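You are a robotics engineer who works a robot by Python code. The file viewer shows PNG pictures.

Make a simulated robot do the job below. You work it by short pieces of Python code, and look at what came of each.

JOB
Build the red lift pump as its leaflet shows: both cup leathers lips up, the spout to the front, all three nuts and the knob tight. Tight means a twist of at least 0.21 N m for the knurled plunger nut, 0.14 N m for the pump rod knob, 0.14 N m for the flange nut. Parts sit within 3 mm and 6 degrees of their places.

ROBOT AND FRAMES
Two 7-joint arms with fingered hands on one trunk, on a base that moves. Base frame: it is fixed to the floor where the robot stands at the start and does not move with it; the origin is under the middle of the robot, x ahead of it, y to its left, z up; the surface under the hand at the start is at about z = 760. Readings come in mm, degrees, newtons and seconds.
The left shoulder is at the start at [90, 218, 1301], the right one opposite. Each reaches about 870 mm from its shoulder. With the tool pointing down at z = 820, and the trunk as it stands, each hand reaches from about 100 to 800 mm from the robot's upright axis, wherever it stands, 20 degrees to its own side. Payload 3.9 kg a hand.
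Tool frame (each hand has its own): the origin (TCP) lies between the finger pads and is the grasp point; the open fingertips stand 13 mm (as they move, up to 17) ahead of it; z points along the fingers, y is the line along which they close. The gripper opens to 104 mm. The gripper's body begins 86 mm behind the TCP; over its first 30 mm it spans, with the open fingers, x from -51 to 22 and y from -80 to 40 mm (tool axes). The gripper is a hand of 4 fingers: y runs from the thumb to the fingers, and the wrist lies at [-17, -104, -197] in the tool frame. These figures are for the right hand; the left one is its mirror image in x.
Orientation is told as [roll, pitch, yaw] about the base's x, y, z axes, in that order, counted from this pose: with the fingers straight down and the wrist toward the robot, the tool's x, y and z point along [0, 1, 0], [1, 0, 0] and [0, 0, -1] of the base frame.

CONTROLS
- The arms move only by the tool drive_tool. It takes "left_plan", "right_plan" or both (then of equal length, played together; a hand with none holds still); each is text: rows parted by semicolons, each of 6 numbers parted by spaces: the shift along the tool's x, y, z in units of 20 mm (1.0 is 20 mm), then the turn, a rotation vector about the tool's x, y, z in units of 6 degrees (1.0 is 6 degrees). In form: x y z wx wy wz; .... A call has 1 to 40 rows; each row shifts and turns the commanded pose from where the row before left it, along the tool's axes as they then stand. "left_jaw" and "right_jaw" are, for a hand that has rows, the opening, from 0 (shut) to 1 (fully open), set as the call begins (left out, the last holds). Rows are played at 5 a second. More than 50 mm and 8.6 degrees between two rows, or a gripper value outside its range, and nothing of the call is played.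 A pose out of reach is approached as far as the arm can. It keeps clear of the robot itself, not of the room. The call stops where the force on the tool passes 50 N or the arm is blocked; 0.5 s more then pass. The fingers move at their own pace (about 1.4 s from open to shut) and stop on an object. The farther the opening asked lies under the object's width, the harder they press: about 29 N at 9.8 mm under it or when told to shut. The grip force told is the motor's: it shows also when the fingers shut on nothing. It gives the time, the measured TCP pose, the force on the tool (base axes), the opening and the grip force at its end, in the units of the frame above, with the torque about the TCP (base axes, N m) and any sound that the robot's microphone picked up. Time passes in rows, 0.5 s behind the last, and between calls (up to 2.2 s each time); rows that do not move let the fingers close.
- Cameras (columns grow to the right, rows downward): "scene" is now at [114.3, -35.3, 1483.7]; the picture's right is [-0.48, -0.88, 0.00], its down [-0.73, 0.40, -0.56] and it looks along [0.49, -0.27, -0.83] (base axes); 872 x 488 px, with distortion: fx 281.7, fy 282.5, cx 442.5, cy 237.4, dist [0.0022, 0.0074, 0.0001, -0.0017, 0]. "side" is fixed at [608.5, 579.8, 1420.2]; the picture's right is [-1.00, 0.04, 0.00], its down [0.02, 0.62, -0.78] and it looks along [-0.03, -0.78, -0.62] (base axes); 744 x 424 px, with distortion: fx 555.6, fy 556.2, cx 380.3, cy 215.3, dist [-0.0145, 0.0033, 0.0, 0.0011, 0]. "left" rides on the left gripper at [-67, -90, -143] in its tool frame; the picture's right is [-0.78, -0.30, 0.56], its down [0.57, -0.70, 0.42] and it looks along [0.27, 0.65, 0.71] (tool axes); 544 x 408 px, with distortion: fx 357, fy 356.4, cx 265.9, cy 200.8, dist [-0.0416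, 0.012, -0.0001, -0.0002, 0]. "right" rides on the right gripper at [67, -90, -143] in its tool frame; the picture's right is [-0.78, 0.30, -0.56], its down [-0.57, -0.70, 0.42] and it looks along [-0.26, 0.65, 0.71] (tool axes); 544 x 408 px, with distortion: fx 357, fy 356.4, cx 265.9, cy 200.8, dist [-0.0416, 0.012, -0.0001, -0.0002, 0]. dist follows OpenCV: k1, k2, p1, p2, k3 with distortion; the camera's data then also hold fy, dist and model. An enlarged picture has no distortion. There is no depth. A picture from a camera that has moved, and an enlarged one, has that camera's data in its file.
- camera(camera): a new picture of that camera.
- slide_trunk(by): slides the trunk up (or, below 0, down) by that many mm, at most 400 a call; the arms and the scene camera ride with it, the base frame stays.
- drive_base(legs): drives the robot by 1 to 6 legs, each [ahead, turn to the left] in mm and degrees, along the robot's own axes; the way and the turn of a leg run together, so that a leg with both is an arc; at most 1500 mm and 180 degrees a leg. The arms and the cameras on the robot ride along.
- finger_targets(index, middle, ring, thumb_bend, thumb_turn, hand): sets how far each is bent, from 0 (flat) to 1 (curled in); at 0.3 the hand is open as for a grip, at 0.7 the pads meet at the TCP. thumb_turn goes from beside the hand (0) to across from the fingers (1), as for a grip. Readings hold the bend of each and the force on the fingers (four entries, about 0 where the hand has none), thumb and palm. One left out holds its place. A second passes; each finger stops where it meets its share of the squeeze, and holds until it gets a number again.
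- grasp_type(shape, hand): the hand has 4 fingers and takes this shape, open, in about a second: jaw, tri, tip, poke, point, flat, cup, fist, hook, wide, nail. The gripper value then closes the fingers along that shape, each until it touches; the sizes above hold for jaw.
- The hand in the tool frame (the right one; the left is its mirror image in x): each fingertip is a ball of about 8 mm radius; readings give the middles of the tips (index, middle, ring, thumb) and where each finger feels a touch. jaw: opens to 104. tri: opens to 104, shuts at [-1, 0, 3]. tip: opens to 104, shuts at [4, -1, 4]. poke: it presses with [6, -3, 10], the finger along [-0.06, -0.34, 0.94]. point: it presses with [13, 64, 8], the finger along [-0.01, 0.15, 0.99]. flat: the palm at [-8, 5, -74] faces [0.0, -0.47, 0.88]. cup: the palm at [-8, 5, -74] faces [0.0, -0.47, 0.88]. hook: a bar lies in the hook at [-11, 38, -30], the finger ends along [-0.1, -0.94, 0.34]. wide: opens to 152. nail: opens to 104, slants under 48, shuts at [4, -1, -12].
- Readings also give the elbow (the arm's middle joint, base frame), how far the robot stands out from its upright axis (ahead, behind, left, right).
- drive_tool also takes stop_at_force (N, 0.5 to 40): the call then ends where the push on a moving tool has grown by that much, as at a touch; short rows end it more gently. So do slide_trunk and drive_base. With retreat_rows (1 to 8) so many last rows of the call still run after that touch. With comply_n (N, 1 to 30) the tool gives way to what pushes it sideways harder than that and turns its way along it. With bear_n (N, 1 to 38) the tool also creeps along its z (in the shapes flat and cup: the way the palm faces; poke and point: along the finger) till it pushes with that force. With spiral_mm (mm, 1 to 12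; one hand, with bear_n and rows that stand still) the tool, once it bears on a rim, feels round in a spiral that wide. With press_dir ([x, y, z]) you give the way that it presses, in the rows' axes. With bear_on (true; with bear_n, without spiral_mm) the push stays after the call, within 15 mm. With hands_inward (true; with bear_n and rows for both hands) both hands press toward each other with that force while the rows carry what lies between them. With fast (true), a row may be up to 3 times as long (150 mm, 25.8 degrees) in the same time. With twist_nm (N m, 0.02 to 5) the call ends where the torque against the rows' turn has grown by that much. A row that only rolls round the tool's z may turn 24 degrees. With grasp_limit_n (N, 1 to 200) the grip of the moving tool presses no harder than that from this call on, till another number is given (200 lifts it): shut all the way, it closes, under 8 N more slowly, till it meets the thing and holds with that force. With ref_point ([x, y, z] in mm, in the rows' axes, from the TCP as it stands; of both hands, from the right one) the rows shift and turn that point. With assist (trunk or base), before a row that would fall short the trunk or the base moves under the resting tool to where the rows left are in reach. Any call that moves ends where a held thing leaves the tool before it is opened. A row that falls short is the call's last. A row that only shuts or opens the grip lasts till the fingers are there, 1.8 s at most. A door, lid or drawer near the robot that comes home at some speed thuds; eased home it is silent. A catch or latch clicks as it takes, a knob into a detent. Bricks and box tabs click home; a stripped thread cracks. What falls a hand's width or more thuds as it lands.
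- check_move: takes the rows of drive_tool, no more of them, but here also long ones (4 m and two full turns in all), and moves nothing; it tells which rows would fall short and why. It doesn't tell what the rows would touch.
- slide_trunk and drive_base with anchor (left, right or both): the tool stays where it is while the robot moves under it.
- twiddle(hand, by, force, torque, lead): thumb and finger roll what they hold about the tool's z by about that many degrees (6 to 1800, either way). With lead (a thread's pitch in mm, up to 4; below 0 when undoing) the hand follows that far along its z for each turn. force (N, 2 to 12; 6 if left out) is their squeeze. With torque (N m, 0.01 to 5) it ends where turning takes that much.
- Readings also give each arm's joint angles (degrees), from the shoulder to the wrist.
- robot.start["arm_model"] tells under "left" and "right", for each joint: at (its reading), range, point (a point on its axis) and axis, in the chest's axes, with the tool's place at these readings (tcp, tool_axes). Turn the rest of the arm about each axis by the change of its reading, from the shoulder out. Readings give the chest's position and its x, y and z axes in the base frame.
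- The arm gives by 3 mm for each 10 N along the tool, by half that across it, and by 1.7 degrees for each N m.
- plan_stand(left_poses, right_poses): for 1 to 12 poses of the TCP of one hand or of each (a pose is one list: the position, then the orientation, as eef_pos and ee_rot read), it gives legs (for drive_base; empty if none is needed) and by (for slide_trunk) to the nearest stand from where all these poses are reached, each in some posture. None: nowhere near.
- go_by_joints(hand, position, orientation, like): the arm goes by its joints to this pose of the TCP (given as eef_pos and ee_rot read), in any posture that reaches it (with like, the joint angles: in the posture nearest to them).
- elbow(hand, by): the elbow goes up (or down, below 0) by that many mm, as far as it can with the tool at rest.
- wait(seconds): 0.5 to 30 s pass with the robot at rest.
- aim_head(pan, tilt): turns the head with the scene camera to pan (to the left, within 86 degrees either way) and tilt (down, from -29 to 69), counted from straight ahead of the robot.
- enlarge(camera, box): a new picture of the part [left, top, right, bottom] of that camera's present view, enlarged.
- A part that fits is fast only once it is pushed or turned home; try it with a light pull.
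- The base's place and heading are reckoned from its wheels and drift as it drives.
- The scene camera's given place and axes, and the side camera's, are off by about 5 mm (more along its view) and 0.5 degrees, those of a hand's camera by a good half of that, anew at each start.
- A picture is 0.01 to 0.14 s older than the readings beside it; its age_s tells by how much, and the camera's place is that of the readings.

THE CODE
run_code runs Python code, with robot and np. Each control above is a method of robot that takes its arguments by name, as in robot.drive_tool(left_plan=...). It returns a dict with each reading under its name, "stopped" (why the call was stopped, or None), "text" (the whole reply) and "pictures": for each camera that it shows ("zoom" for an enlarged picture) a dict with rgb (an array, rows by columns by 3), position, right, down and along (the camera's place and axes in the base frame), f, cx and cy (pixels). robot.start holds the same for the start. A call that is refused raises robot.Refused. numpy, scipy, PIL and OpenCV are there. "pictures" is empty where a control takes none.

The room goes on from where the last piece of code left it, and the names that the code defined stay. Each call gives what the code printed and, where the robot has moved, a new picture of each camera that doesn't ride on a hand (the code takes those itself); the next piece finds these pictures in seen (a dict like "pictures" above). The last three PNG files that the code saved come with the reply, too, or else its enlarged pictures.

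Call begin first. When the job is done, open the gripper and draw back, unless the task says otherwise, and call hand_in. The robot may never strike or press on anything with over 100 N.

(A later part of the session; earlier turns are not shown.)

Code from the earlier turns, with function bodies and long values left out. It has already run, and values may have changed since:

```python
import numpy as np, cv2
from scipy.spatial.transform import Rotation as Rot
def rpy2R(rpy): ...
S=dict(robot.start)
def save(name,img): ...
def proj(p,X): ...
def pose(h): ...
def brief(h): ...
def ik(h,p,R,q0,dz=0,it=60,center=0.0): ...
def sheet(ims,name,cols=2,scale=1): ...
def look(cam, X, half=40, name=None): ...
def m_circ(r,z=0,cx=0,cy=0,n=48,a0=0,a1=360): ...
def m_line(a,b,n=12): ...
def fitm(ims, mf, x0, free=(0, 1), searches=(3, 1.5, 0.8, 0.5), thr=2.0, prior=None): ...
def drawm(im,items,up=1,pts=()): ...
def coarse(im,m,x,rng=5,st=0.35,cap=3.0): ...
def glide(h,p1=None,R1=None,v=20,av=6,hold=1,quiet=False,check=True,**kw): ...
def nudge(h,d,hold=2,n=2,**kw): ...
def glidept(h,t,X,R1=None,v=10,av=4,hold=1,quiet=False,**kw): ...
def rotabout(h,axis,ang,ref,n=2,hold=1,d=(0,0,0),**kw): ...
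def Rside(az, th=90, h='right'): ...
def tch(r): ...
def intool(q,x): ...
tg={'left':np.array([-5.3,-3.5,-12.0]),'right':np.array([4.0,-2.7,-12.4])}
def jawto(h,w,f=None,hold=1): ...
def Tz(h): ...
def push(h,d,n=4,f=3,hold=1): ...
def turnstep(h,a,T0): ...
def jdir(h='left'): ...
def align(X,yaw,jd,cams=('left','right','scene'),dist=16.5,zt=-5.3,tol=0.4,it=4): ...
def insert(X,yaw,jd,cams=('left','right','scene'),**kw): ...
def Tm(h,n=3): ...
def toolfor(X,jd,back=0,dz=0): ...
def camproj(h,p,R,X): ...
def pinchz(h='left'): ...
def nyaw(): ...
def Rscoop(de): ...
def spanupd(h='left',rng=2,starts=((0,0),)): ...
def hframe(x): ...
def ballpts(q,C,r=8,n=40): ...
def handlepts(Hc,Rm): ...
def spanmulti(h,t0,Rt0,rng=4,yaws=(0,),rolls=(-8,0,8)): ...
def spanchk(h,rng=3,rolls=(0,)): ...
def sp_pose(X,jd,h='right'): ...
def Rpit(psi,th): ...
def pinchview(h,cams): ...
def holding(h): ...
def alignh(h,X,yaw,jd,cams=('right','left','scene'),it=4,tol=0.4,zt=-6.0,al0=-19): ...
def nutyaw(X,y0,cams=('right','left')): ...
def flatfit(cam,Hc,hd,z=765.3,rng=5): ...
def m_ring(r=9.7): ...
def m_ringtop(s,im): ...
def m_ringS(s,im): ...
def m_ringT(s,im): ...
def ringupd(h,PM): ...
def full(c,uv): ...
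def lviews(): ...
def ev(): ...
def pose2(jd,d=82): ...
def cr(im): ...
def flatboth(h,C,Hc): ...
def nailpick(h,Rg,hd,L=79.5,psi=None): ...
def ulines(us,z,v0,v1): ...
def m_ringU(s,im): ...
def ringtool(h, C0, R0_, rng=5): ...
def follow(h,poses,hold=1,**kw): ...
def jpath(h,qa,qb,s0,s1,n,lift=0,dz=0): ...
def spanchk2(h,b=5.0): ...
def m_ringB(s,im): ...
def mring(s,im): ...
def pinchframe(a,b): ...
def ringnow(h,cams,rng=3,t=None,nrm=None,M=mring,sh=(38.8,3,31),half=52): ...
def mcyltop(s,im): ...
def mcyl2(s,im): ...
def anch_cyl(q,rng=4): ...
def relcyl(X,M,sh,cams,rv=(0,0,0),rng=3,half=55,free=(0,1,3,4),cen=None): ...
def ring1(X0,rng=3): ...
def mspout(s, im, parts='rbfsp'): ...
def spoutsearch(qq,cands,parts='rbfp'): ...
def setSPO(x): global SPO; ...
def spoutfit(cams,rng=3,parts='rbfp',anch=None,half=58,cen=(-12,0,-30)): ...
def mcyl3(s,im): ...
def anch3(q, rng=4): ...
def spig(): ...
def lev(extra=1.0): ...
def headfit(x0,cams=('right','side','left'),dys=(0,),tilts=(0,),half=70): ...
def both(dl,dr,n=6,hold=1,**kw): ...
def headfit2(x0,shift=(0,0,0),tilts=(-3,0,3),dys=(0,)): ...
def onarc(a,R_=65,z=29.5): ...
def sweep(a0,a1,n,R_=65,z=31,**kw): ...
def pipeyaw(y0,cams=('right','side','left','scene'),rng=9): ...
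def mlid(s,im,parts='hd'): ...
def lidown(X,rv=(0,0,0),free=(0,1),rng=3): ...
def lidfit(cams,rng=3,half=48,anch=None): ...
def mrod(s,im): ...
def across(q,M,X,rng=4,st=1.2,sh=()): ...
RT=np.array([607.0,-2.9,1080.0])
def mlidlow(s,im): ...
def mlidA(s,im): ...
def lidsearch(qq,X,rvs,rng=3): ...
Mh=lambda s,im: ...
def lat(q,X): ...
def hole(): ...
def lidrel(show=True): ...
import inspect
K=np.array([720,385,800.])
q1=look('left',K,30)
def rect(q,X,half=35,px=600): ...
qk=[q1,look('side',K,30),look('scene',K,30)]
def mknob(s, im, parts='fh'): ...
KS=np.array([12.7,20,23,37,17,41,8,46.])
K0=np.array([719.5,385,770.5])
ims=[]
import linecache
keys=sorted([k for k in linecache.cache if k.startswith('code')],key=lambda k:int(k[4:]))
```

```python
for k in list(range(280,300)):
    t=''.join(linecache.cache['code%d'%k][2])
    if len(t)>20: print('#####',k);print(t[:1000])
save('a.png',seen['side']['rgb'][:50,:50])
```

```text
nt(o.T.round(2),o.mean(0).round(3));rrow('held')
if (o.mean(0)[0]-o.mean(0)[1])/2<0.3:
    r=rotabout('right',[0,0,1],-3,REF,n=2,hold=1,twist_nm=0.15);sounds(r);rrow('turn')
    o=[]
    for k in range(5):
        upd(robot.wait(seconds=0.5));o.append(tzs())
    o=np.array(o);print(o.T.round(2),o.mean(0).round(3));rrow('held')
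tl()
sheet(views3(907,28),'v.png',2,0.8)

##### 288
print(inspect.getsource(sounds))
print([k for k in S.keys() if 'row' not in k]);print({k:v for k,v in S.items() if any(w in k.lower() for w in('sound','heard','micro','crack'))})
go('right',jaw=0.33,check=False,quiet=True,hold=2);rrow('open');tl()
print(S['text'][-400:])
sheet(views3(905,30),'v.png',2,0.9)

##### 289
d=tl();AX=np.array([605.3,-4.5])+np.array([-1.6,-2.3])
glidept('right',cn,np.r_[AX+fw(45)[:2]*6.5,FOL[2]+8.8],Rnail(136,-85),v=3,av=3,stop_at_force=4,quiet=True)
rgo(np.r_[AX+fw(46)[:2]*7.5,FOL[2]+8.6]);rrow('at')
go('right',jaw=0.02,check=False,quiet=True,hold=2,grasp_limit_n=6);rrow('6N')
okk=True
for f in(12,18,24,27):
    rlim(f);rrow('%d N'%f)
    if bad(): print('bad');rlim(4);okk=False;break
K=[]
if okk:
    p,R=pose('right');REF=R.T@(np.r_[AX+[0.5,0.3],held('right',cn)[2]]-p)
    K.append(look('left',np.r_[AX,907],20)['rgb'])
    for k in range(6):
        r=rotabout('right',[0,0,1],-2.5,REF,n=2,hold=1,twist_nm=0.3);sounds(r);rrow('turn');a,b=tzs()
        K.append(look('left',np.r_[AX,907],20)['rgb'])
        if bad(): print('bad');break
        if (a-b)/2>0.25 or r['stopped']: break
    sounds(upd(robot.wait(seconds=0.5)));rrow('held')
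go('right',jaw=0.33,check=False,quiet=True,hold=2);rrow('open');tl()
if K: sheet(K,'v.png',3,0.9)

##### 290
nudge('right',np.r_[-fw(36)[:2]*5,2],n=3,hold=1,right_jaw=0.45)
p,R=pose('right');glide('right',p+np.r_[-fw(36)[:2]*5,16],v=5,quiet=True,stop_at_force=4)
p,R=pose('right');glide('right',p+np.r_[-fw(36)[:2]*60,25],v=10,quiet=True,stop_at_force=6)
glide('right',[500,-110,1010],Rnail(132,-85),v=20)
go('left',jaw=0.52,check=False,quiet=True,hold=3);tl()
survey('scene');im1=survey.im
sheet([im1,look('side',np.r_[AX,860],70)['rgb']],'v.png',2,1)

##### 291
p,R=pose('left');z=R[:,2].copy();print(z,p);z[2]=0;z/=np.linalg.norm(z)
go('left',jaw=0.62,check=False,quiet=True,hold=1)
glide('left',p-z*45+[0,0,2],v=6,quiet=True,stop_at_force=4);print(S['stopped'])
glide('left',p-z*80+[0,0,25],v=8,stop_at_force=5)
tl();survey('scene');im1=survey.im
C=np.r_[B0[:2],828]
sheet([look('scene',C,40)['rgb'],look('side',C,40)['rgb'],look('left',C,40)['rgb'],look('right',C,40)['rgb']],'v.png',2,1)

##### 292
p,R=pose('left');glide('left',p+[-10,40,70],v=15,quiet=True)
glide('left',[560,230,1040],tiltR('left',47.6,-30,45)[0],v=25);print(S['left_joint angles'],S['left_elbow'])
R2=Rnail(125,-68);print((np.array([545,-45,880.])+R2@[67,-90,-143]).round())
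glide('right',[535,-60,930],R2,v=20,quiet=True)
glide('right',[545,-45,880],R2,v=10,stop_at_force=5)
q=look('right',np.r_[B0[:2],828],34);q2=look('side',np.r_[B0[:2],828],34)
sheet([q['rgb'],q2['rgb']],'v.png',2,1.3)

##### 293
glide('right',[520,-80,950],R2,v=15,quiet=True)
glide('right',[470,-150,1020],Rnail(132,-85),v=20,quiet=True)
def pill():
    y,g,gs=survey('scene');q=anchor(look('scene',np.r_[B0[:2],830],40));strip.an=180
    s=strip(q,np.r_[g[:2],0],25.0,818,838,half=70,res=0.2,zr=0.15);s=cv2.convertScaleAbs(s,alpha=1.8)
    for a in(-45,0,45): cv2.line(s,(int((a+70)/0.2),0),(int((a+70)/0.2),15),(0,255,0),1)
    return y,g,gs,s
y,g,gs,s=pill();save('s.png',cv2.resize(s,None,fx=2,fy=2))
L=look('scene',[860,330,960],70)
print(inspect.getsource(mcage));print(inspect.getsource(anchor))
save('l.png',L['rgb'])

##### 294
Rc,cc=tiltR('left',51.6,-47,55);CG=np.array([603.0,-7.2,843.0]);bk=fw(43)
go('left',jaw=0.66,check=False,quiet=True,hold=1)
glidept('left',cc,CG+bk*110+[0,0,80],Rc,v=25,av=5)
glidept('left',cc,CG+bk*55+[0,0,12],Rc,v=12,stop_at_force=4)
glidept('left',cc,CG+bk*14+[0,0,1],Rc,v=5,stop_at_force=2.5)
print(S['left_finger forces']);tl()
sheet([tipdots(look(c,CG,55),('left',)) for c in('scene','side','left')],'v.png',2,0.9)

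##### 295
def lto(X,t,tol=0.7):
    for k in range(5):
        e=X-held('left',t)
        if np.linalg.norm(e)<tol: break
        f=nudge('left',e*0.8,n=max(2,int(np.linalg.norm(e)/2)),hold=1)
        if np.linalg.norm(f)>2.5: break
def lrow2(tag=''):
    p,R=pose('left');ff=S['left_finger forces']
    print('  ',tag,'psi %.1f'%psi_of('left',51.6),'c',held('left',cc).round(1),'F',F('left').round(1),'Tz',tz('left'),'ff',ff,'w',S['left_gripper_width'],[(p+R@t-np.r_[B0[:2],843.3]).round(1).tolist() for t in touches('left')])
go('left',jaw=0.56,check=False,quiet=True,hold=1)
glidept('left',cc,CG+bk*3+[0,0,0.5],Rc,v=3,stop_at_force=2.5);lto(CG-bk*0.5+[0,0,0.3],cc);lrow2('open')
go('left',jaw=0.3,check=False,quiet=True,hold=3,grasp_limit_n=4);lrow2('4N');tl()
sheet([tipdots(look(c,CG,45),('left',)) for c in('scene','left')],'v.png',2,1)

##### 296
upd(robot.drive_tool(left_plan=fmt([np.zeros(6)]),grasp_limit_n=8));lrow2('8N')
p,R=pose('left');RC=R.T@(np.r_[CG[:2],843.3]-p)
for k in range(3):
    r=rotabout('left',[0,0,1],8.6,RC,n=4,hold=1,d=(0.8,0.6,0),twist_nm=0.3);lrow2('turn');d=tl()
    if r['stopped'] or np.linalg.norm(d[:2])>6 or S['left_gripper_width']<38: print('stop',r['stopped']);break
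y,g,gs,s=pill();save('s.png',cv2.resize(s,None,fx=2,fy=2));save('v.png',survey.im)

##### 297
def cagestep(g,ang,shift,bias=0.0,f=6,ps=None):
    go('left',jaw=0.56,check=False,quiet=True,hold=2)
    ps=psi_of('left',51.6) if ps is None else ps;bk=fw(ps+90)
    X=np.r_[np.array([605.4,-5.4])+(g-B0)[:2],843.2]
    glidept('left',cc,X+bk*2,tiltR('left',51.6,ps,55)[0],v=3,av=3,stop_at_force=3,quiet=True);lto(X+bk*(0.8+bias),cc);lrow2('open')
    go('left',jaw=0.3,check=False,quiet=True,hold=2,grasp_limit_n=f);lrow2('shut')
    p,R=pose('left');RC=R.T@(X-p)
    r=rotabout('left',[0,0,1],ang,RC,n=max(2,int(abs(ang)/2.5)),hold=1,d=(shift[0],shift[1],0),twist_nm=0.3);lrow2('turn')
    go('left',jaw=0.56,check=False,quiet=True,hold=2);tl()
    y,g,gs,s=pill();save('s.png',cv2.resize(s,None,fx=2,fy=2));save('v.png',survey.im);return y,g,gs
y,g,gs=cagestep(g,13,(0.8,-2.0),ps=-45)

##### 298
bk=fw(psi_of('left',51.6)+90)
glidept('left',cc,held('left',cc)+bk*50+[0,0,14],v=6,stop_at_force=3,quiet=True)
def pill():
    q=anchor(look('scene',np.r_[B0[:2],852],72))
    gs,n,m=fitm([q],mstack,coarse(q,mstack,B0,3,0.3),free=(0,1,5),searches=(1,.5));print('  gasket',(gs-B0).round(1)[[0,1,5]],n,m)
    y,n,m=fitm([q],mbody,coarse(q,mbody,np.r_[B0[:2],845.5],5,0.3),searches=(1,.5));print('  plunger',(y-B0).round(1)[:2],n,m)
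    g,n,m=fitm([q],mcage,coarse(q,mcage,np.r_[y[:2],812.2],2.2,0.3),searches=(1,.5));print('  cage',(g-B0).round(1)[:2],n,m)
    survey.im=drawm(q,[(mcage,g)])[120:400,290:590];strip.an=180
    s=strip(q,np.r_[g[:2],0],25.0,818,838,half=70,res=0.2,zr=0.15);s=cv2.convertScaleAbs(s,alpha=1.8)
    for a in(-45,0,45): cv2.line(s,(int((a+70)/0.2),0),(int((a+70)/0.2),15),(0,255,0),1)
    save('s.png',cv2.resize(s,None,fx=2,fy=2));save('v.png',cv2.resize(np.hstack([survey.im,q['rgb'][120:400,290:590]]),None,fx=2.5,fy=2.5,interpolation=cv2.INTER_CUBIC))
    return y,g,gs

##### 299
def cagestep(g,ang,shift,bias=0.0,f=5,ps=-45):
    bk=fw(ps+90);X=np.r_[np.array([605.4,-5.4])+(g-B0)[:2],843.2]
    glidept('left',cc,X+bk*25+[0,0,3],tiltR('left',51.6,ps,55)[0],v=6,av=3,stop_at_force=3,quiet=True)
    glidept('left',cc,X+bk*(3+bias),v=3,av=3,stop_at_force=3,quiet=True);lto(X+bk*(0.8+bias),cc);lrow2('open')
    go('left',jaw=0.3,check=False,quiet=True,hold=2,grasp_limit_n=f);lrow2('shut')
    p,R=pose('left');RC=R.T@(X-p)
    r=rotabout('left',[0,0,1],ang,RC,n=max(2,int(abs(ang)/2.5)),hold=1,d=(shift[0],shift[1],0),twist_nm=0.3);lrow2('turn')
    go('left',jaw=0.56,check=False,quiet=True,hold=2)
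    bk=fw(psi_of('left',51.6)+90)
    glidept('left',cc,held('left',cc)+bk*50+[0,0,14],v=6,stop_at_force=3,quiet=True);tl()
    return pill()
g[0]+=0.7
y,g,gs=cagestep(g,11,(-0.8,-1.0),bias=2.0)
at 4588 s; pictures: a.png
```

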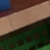

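```python
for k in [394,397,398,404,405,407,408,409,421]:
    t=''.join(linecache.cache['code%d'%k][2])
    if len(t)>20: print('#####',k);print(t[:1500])
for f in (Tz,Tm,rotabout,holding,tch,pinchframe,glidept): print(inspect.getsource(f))
print(tg)
save('a.png',seen['side']['rgb'][:50,:50])
```

```text
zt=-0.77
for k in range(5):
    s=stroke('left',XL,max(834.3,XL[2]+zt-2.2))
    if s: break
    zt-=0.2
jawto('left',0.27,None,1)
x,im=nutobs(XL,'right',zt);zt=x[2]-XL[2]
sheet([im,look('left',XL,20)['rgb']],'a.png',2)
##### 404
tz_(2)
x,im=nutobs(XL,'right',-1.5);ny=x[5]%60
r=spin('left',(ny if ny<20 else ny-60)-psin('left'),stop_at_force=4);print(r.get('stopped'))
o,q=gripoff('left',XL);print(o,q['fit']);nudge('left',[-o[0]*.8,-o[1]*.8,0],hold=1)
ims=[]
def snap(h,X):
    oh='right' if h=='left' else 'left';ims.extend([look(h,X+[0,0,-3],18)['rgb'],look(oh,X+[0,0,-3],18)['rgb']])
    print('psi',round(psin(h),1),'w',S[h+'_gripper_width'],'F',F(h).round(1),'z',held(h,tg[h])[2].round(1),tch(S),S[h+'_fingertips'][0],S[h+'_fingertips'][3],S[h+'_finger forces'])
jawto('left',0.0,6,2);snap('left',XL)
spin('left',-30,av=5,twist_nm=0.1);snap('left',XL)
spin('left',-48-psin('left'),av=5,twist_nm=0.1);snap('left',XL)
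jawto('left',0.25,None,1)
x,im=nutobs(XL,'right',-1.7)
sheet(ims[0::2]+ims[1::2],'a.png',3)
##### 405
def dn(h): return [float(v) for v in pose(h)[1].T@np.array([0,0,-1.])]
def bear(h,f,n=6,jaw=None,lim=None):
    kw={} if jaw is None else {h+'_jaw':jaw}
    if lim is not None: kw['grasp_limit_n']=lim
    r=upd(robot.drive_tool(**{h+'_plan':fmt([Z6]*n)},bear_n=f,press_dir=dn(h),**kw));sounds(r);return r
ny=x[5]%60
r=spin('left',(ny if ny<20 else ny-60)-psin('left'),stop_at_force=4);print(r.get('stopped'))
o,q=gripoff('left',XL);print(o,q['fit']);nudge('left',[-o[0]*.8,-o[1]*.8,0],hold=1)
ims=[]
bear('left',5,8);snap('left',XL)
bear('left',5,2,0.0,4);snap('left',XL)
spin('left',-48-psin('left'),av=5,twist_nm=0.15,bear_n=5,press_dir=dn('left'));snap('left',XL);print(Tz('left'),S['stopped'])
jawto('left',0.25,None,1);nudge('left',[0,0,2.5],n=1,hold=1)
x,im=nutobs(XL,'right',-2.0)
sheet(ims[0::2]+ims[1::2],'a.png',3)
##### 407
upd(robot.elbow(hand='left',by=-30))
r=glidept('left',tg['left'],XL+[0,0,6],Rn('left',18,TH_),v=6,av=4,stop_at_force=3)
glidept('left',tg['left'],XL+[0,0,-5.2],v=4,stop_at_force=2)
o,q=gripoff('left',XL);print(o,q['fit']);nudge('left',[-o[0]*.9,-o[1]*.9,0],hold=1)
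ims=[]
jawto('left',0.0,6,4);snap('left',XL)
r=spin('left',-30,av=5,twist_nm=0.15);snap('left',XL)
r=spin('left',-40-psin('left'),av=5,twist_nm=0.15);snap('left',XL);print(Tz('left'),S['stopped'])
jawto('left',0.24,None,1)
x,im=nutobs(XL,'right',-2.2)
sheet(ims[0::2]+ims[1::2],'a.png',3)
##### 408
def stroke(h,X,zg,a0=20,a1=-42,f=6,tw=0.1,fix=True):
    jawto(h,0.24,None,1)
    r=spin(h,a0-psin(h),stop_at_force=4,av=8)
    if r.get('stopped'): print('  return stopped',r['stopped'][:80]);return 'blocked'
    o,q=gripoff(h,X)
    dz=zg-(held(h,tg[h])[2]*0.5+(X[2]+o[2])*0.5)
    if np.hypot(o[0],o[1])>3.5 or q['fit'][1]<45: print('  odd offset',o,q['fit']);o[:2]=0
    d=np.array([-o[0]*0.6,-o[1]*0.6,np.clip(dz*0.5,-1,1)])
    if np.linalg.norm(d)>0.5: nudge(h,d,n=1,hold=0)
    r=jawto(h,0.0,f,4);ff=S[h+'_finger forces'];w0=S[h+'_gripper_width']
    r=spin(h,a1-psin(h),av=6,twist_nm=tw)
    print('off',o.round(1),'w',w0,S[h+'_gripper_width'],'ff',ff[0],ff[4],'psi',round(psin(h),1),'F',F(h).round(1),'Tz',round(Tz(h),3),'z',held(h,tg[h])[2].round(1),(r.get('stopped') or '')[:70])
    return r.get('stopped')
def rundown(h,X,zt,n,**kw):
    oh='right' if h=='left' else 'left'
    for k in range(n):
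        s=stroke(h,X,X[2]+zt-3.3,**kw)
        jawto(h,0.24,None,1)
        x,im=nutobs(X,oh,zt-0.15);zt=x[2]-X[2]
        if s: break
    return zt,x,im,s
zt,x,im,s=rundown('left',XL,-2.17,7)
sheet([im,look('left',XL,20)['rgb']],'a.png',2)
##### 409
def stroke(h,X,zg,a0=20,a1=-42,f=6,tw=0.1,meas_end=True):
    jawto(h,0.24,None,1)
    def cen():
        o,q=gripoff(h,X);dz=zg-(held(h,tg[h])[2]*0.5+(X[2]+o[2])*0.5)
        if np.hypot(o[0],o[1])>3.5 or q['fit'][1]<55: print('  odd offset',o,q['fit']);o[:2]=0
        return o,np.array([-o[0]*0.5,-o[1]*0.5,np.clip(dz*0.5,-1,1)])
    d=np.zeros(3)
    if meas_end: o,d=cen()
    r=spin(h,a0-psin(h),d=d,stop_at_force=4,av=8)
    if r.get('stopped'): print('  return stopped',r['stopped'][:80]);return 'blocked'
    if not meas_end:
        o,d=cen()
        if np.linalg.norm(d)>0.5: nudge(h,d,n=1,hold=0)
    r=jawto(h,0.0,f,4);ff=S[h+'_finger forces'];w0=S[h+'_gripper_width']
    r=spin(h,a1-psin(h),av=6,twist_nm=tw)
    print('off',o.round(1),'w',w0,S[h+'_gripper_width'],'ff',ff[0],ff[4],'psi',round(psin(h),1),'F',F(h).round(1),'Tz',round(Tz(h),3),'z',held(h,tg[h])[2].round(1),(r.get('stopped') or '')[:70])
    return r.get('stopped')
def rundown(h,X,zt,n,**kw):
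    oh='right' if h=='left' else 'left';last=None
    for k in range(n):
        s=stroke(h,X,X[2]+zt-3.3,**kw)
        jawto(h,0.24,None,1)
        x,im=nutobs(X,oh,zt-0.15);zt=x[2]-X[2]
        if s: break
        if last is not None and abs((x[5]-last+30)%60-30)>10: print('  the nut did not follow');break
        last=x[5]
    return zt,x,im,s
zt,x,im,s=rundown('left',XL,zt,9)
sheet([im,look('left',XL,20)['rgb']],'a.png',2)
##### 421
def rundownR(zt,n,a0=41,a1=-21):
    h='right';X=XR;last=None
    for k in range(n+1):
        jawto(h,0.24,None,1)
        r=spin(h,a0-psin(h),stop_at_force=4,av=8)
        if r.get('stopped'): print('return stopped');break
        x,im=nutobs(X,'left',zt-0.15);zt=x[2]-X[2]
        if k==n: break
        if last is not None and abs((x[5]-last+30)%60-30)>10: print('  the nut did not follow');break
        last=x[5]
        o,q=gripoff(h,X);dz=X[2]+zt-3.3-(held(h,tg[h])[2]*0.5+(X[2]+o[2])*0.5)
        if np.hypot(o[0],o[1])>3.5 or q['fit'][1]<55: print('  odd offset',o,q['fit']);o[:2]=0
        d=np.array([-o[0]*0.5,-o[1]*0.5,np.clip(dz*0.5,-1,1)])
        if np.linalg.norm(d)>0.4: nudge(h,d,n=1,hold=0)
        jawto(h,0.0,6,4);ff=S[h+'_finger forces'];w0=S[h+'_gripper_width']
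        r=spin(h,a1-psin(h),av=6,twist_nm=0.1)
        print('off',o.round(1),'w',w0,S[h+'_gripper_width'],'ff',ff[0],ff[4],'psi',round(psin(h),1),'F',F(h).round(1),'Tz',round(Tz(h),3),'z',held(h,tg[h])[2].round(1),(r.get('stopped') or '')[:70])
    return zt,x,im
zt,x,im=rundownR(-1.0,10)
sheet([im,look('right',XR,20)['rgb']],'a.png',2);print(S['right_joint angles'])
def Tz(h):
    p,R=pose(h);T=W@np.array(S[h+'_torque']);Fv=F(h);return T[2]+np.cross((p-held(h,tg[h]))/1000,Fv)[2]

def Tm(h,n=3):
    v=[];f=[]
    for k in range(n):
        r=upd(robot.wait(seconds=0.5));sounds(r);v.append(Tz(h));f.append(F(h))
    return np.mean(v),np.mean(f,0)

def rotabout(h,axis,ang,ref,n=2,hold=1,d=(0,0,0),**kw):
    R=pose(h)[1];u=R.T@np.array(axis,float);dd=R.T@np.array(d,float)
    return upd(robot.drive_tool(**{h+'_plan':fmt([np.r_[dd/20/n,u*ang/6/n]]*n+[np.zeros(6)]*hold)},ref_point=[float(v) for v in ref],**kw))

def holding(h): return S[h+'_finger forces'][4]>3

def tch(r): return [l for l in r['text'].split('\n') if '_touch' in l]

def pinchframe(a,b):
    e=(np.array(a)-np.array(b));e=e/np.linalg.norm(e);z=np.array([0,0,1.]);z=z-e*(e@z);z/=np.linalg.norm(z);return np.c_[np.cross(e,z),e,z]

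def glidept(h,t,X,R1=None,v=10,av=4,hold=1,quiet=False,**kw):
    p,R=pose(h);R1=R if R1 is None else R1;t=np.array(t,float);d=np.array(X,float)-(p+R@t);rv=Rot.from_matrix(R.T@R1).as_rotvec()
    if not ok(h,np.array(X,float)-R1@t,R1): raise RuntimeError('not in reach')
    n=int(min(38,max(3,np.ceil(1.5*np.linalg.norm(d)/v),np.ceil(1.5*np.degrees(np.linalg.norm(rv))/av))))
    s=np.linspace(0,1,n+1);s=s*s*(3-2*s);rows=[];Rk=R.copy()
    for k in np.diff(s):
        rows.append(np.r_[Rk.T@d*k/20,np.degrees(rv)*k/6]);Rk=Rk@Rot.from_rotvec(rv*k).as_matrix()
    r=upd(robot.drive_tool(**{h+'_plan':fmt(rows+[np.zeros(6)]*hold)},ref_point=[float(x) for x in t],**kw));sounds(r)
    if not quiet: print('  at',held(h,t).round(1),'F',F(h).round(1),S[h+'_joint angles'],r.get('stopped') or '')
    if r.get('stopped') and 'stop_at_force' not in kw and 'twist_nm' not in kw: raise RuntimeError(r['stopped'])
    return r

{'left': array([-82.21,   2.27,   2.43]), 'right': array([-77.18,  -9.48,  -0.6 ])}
at 4588 s; pictures: a.png
```

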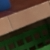

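```python
K0=np.array([718.3,384.2,770.5])
cz=S['chest position'][2]
for dz in (0,50,100):
    print('chest',cz+dz)
    q=np.array([43.8, 26.6, -37.3, 97.5, 54.9, -73.7, -11.7])
    for yw in (-120,-100,-65,-30,0,25,50,75):
        q,e,m,pts=ik('left',np.array([607,-3,1104.]),rpy2R([0,0,yw]),q,dz,center=0.2);print('  L',yw,q.round(0),round(e,1),round(m),pts[3].round(0))
    q=np.array(S['right_joint angles'])
    for az in (50,70,90):
        for th in (75,88):
            q,e,m,pts=ik('right',np.array([607,-3,1042.]),Rside(az,th),q,dz,center=0.2);print('  R',az,th,q.round(0),round(e,1),round(m),pts[3].round(0))
q=np.array([20, 26.6, -10, 60, 54.9, -60, -11.7])
for yw in (-70,-50,-30,-10,10):
    q,e,m,pts=ik('left',K0+[0,0,34],rpy2R([0,0,yw]),q,0,center=0.2);print('  pick',yw,q.round(0),round(e,1),round(m),pts[3].round(0))
save('a.png',seen['side']['rgb'][:50,:50])
```

```text
chest 1258.2
  L -120 [ 78.  27. -47.  62. 107. -95. -69.] 0.0 20 [ 376.  260. 1245.]
  L -100 [ 73.  35. -47.  77. 102. -83. -47.] 0.0 32 [ 364.  303. 1229.]
  L -65 [ 69.  45. -53.  98.  84. -66.  -3.] 0.0 46 [ 344.  353. 1231.]
  L -30 [ 74.  49. -65. 108.  61. -67.  47.] 0.0 36 [ 342.  361. 1254.]
  L 0 [ 82.  45. -74. 108.  54. -81.  83.] 0.0 34 [ 357.  333. 1281.]
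  L 25 [ 92.  39. -83. 102.  61. -91. 108.] 0.0 24 [ 368.  292. 1318.]
  L 50 [102.  31. -91.  92.  77. -98. 129.] 0.0 17 [ 370.  239. 1353.]
  L 75 [ 108.   22.  -97.   76.   93. -104.  145.] 0.0 11 [ 366.  186. 1365.]
  R 50 75 [  0.   0. -31. 107. -33. -35. 114.] 0.0 23 [  99. -208.  969.]
  R 50 88 [ -8. -15. -23. 102. -34. -13. 105.] 0.0 8 [  63. -135.  981.]
  R 70 75 [  7.  16. -28. 112.  11. -32.  88.] 0.0 32 [ 135. -284.  981.]
  R 70 88 [  4.  12. -26. 108.  20. -18.  81.] 0.0 35 [ 116. -266.  974.]
  R 90 75 [ 23.  42. -37. 108.  62. -21.  66.] 0.0 36 [ 209. -391. 1062.]
  R 90 88 [ 16.  28. -23. 104.  86. -26.  39.] 0.0 40 [ 180. -342. 1016.]
chest 1308.2
  L -120 [ 74.  26. -48.  62. 104. -92. -71.] 0.0 23 [ 372.  260. 1271.]
  L -100 [ 68.  33. -48.  77.  98. -80. -49.] 0.0 35 [ 359.  303. 1254.]
  L -65 [ 64.  43. -54.  98.  79. -63.  -4.] 0.0 46 [ 338.  353. 1252.]
  L -30 [ 67.  46. -64. 107.  53. -65.  47.] 0.0 37 [ 338.  359. 1266.]
  L 0 [ 73.  42. -72. 106.  45. -81.  82.] 0.0 34 [ 354.  332. 1283.]
  L 25 [ 83.  36. -80. 101.  52. -92. 108.] 0.0 23 [ 371.  293. 1318.]
  L 50 [ 94.  29. -89.  91.  69. -99. 130.] 0.0 16 [ 378.  242. 1360.]
  L 75 [ 101.   20.  -96.   76.   88. -103.  147.] 0.0 12 [ 375.  188. 1380.]
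  R 50 75 [ -4.  -5. -27. 100. -38. -25. 113.] 0.0 18 [  77. -183. 1020.]
  R 50 88 [-10. -20. -19.  97. -20.  -5.  87.] 0.0 3 [  56. -113. 1039.]
  R 70 75 [  5.  14. -28. 106.  12. -25.  83.] 0.0 37 [ 121. -277. 1027.]
  R 70 88 [  3.  12. -27. 102.  27. -11.  74.] 0.0 35 [ 111. -268. 1024.]
  R 90 75 [ 27.  45. -47. 103.  67. -10.  64.] 0.0 41 [ 219. -400. 1128.]
  R 90 88 [ 36.  49. -66.  96.  59.  17.  86.] 0.0 48 [ 246. -405. 1158.]
chest 1358.2
  L -120 [ 70.  24. -49.  60. 101. -90. -75.] 0.0 25 [ 368.  254. 1297.]
  L -100 [ 64.  31. -49.  76.  95. -77. -52.] 0.0 38 [ 353.  299. 1279.]
  L -65 [ 59.  41. -55.  96.  74. -60.  -6.] 0.0 48 [ 331.  348. 1273.]
  L -30 [ 59.  42. -63. 104.  46. -64.  45.] 0.0 40 [ 328.  354. 1275.]
  L 0 [ 63.  37. -69. 103.  35. -81.  79.] 0.0 34 [ 343.  325. 1279.]
  L 25 [ 71.  32. -75.  98.  40. -94. 104.] 0.0 21 [ 362.  289. 1301.]
  L 50 [  82.   26.  -84.   88.   57. -102.  129.] 0.0 13 [ 378.  243. 1345.]
  L 75 [  92.   18.  -92.   74.   78. -104.  148.] 0.0 11 [ 379.  190. 1382.]
  R 50 75 [ -8. -15. -21.  92. -38. -13. 103.] 0.0 8 [  62. -137. 1080.]
  R 50 88 [ -9. -20. -17.  92.   0.  -1.  67.] 0.0 3 [  59. -116. 1088.]
  R 70 75 [  3.  12. -28.  99.  16. -18.  77.] 0.0 35 [ 114. -267. 1074.]
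  R 70 88 [  4.  14. -30.  96.  38.  -3.  65.] 0.0 37 [ 117. -277. 1076.]
  R 90 75 [ 34.  48. -62.  96.  63.   4.  72.] 0.0 48 [ 241. -400. 1198.]
  R 90 88 [ 37.  45. -71.  87.  54.  24.  90.] 0.0 57 [ 252. -387. 1193.]
  pick -70 [ 52.  37. -33.  31.  91. -74. -86.] 86.2 29 [ 352.  298. 1175.]
  pick -50 [ 50.  36. -34.  31.  91. -60. -69.] 55.9 29 [ 349.  298. 1168.]
  pick -30 [ 53.  35. -40.  26.  90. -45. -51.] 14.0 24 [ 332.  320. 1148.]
  pick -10 [ 43.  37. -37.  45.  62. -39.  -9.] 0.0 43 [ 288.  358. 1108.]
  pick 10 [ 39.  36. -38.  51.  36. -40.  30.] 0.0 49 [ 275.  358. 1092.]
at 4588 s; pictures: a.png
```

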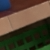

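```python
h='left';TC=np.array([0.9,-0.9,3.5]);tg['left']=TC.copy()
glide(h,[560,300,975],v=20)
glide(h,[660,340,950],[0,0,0],v=20,av=6)
jawto(h,0.62,5,1)
glidept(h,TC,K0+[0,0,85],rpy2R([0,0,0]),v=12,stop_at_force=4,hold=2)
def knobown(X,Rm=np.eye(3),rng=5,parts='fh',free=(0,1),half=34):
    q=look(h,X+[0,0,22],half);mknob.at=X;mknob.R=Rm;M=lambda s,im:mknob(s,im,parts)
    rv=np.degrees(Rot.from_matrix(Rm).as_rotvec())
    x,n,m=fitm([q],M,coarse(q,M,np.r_[X,rv,KS],rng,st=0.25),free=free,searches=(1.5,.8,.5,.3))
    return x,n,m,q,drawm(q,[(M,x)])
x,n,m,q,im=knobown(K0);print(x[:3].round(1),n,m,intool(q,x)[0].round(1),S['left_fingertips'])
sheet([im,look('side',K0+[0,0,50],70)['rgb']],'a.png',2)
```

```text
left p [558.3 298.9 973.3] rpy [-79.8   0.2   0.2] F [-0.4 -1.   0.7] T [0.02 0.03 0.03] w 16.4 gf 0.0 ff [0.0, 0.0, 0.1, 0.0, 0.1, 0.0] stop: None
left p [659.3 341.  949.6] rpy [ 0.1  0.1 -0.4] F [-0.2  0.  -0.1] T [ 0.01 -0.04 -0.02] w 16.4 gf 0.0 ff [0.1, 0.1, 0.1, 0.0, 0.0, 0.0] stop: None
  at [719.3 382.9 856.4] F [ 0.4 -0.3  0.4] [36.0, 35.8, -22.1, 59.4, 38.2, -50.3, 10.1] 
[718.8 384.4 770.5] 60 0.07 [ 2.  -2.6 90.7] [[-10.3, 40.6, 4.7], [11.2, 39.9, 3.6], [29.9, -6.3, -53.4], [0.2, -40.6, 3.2]]
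at 4602 s; pictures: scene, side, a.png
```

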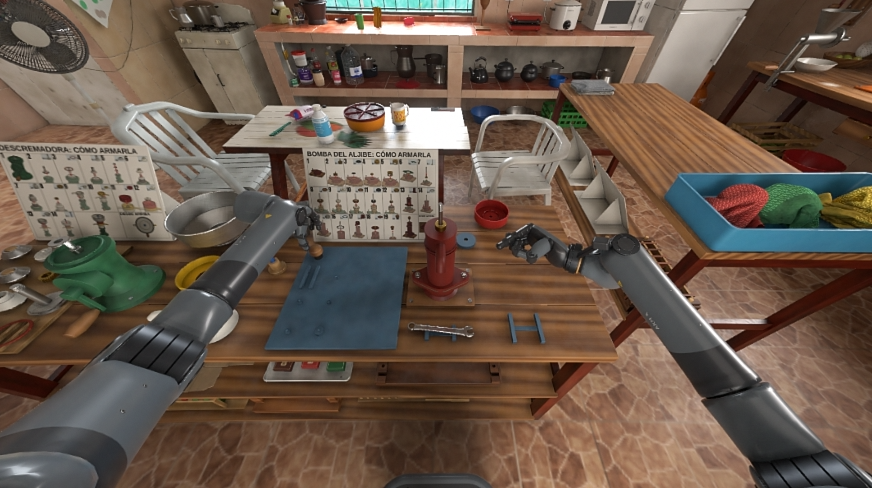

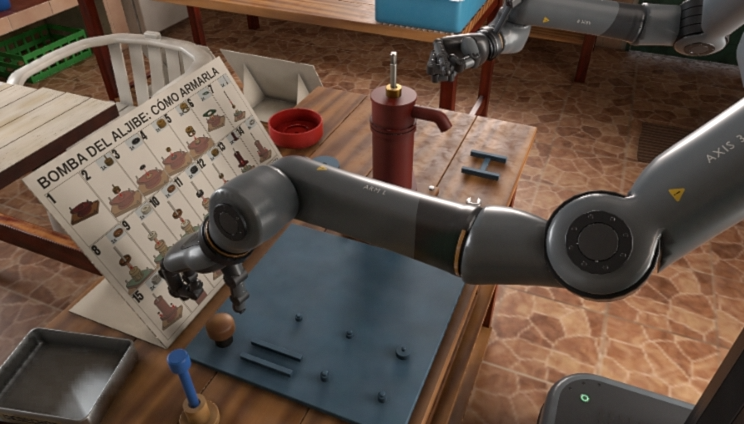

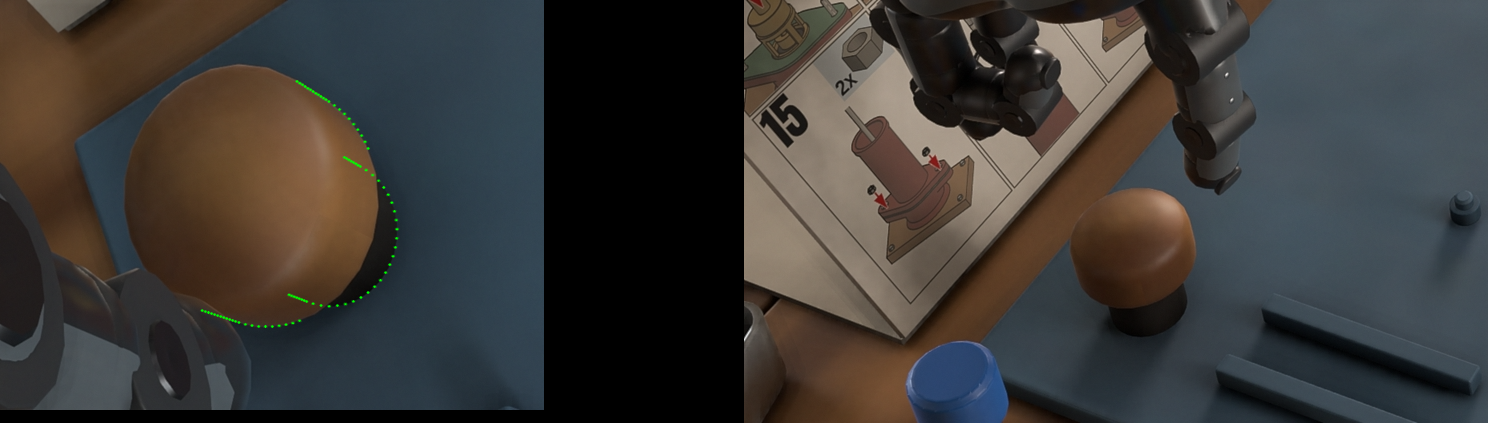

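```python
K0=np.array([718.8,384.4,770.5]);TC=np.array([0.8,0,3.8])
r=glidept(h,TC,K0+[0,0,30.8],v=7,stop_at_force=2.5,hold=2)
x,n,m,q,im=knobown(K0,rng=3);t=intool(q,x)[0];print(x[:3].round(1),n,m,t.round(1))
R=pose(h)[1];d=R@(t-[0.8,0,34.6]);print(d.round(1))
sheet([im,look('side',K0+[0,0,30],40)['rgb'],look('scene',K0+[0,0,30],40)['rgb']],'a.png',2)
```

```text
at [719.8 384.1 802.1] F [-0.1  0.4  0.3] [38.0, 31.7, -24.1, 47.5, 39.5, -41.8, 5.9] 
[717.8 384.3 770.5] 53 0.07 [-0.1 -1.7 35.3]
[-1.7 -0.9 -0.8]
at 4605 s; pictures: scene, side, a.png
```

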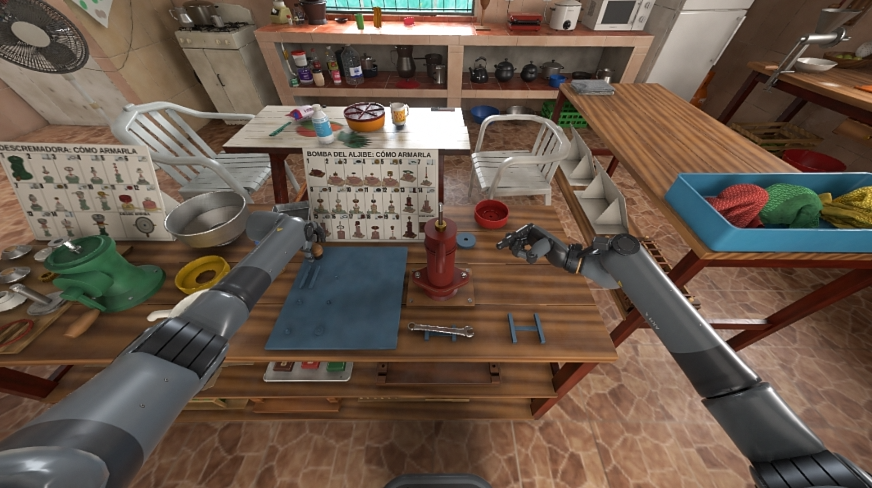

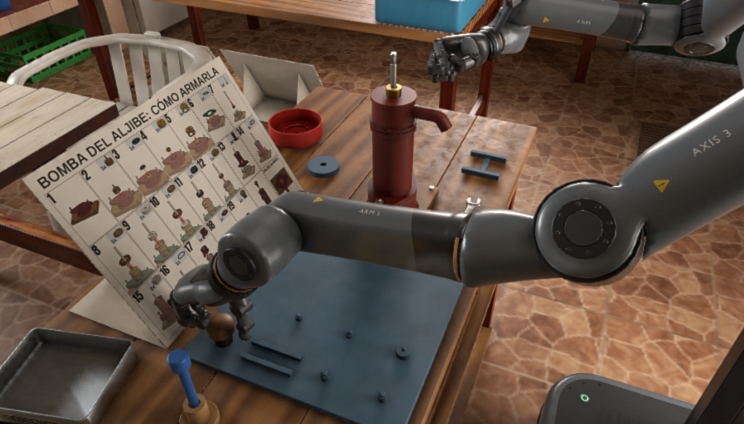

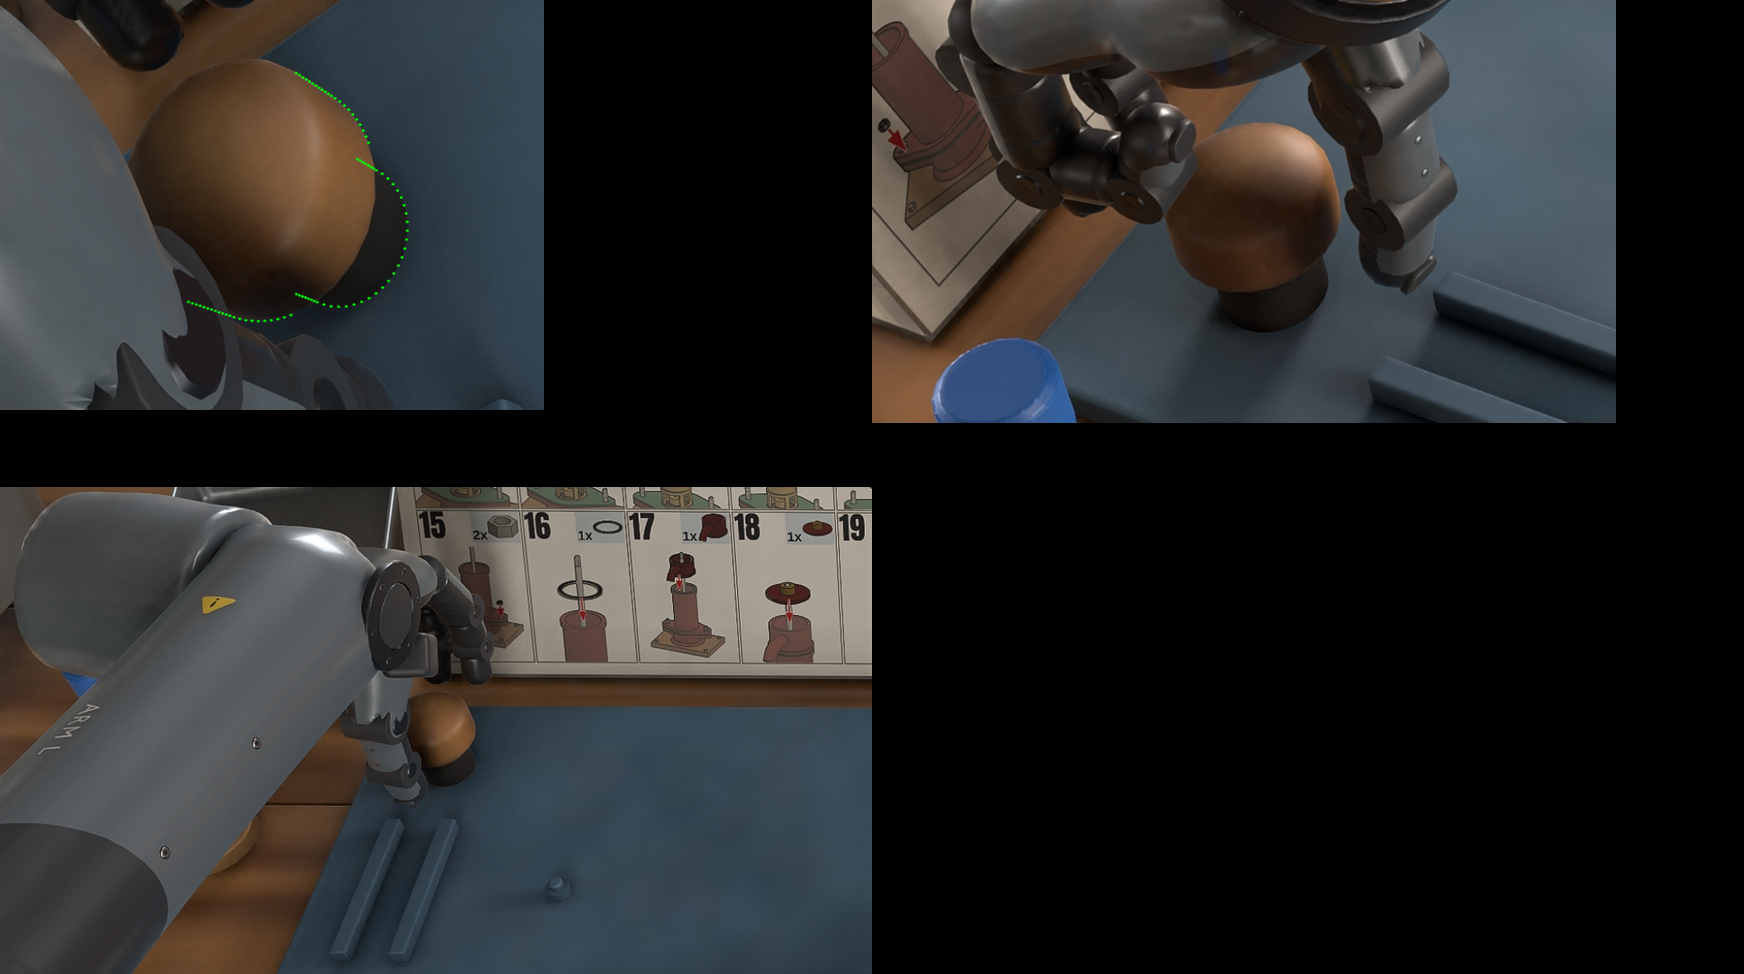

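```python
nudge(h,[-1.5,-0.8,-1.0],n=1,hold=2)
x,n,m,q,im=knobown(K0,rng=3);t=intool(q,x)[0];print(x[:3].round(1),n,m,t.round(1))
jawto(h,0.45,5,1);jawto(h,0.0,7,3);brief(h);print(tch(S),S['left_fingertips'])
x,n,m,q,im=knobown(K0,rng=3,free=(0,1,3,4));t,Rm=intool(q,x);print(x[:5].round(1),n,m,t.round(1))
sheet([im,look('side',K0+[0,0,30],40)['rgb']],'a.png',2)
```

```text
[717.4 383.9 770.5] 54 0.05 [-0.5  0.2 34.7]
left p [718.5 383.3 805.3] rpy [ 0.1 -0.4  0.1] F [0.7 0.3 0.2] T [ 0.04 -0.02 -0.02] w 32.2 gf 7.1 ff [2.9, 3.5, 0.1, 0.1, 6.1, 0.0] stop: None
['left_touch: [[-5.9, 17.9, 4.0], [8.4, 18.2, 5.5], -, [0.6, -18.7, 2.6]]'] [[-8.7, 23.0, 4.4], [11.0, 22.1, 4.1], [30.1, -7.1, -60.4], [-0.5, -25.5, 3.2]]
[716.1 384.2 770.5  -0.4   1.1] 46 0.02 [-0.1 -1.3 34.7]
at 4609 s; pictures: scene, side, a.png
```

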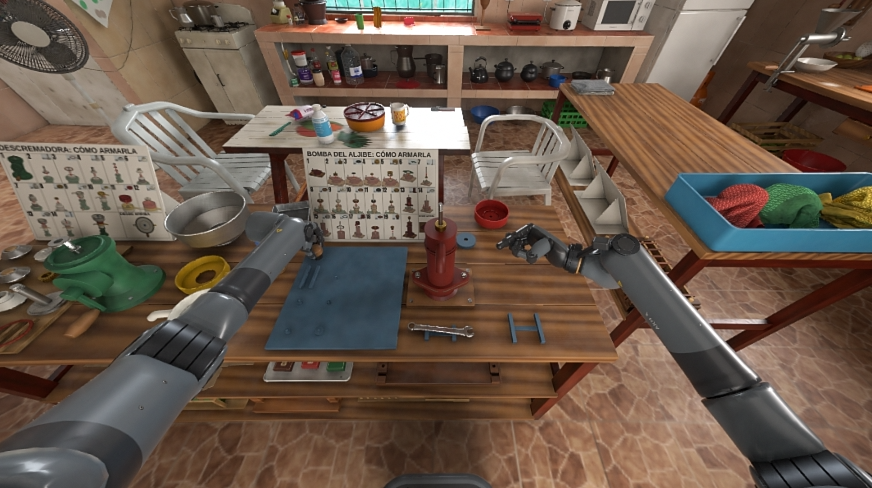

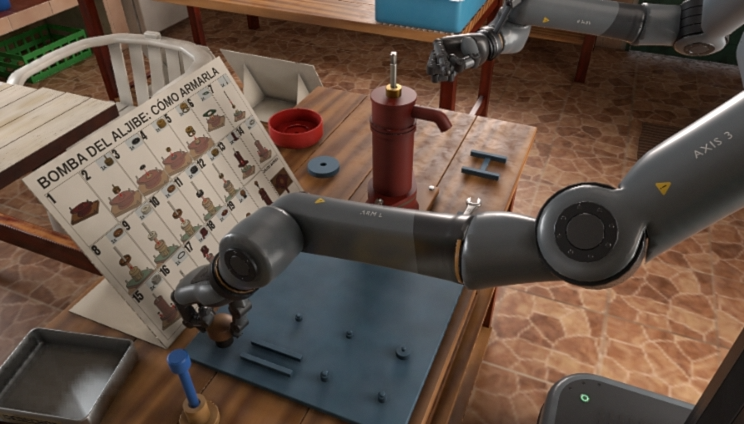

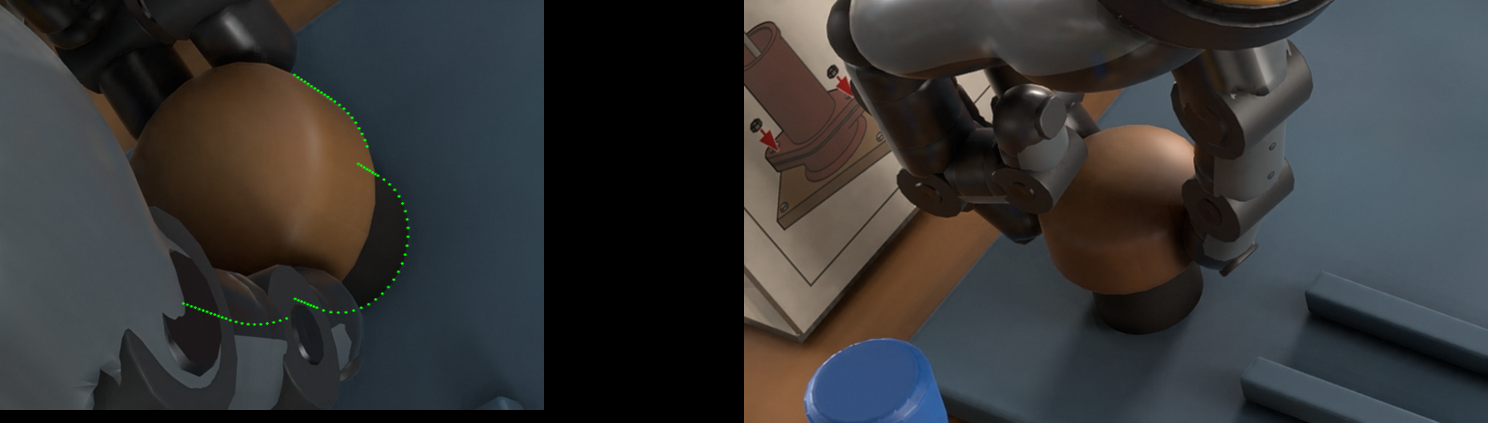

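```python
KT=(t.copy(),Rm.copy())
p,R=pose(h);glide(h,p+[0,0,40],v=8)
def kpose():
    p,R=pose(h);n=(R@KT[1])[:,2];return p+R@KT[0],Rot.from_rotvec(np.cross([0,0,1.],n)).as_matrix()
X,Rm_=kpose();x,n,m,q,im=knobown(X,Rm_,rng=2,free=(0,1,3,4));t,Rm=intool(q,x);print(x[:5].round(1),n,m,t.round(1),tch(S))
sheet([im,look('side',X+[0,0,30],40)['rgb']],'a.png',2)
```

```text
left p [717.9 382.7 845. ] rpy [ 0.1 -0.4  0.1] F [-0.2 -0.1 -1.7] T [0.01 0.   0.01] w 32.1 gf 7.0 ff [3.0, 3.4, 0.1, 0.0, 6.1, 0.0] stop: None
[716.8 382.4 810.3  -1.6   1.6] 44 0.02 [-0.8 -1.6 34.5] ['left_touch: [[-5.9, 17.3, 3.7], [9.0, 18.5, 4.1], -, [1.1, -19.4, 3.5]]']
at 4611 s; pictures: scene, side, a.png
```

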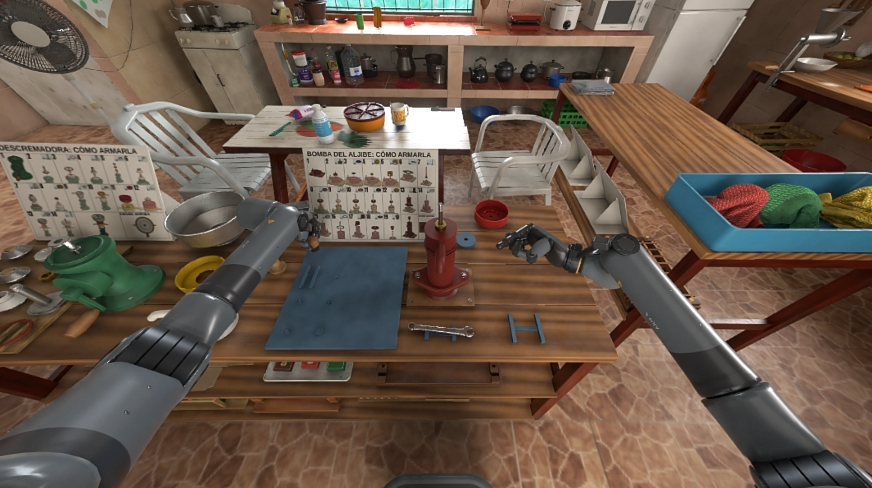

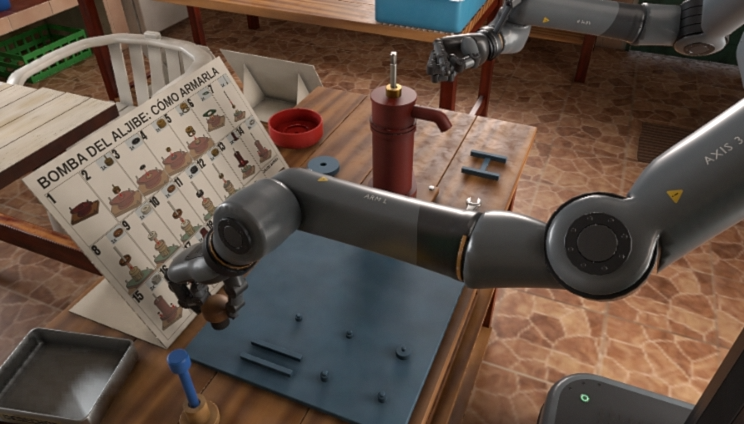

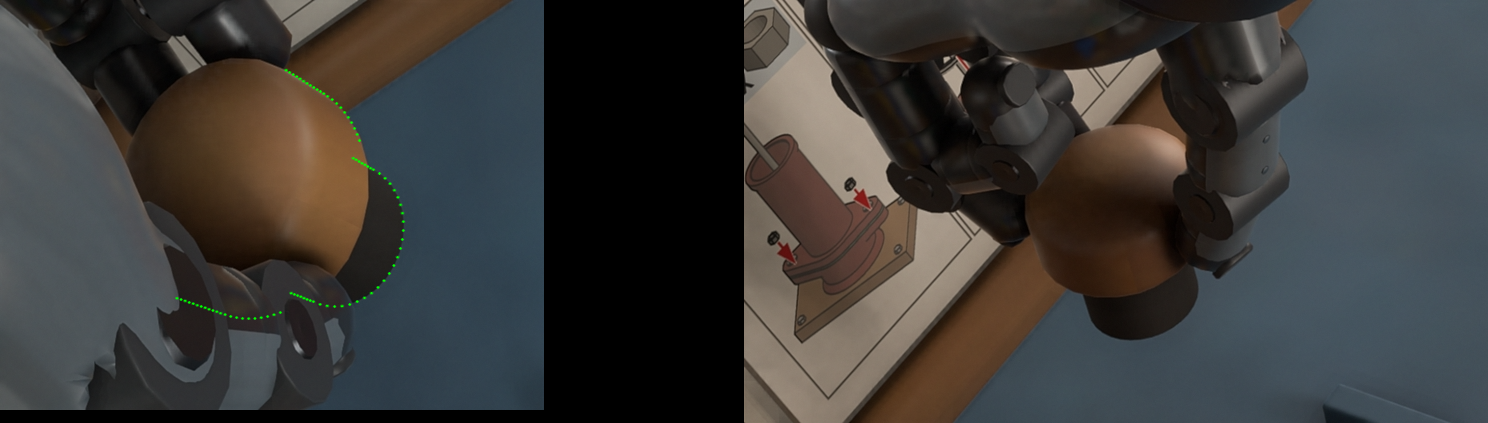

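```python
KT=(t.copy(),Rm.copy())
glide(h,[650,300,1060],v=28,quiet=True)
glide(h,[610,110,1150],[0,0,0],v=28,quiet=True)
glidept(h,KT[0],RT+[0,0,14],rpy2R([0,0,0]),v=16,stop_at_force=4,hold=2);brief(h)
X,Rm_=kpose()
qq={c:look(c,RT+[0,0,10],45) for c in ('right','side','scene','left')}
sheet([q['rgb'] for q in qq.values()],'a.png',2)
```

```text
at [ 606.9   -3.2 1092. ] F [-0.  -0.3 -0.3] [57.0, 20.4, -39.8, 101.5, 25.6, -103.8, 57.7] 
left p [ 608.6   -2.5 1126.5] rpy [0.1 0.2 0.1] F [-0.1  0.7  0.1] T [ 0.02 -0.   -0.04] w 30.4 gf 6.5 ff [2.9, 3.8, 0.0, 0.1, 6.4, 0.1] stop: None
at 4622 s; pictures: scene, side, a.png
```

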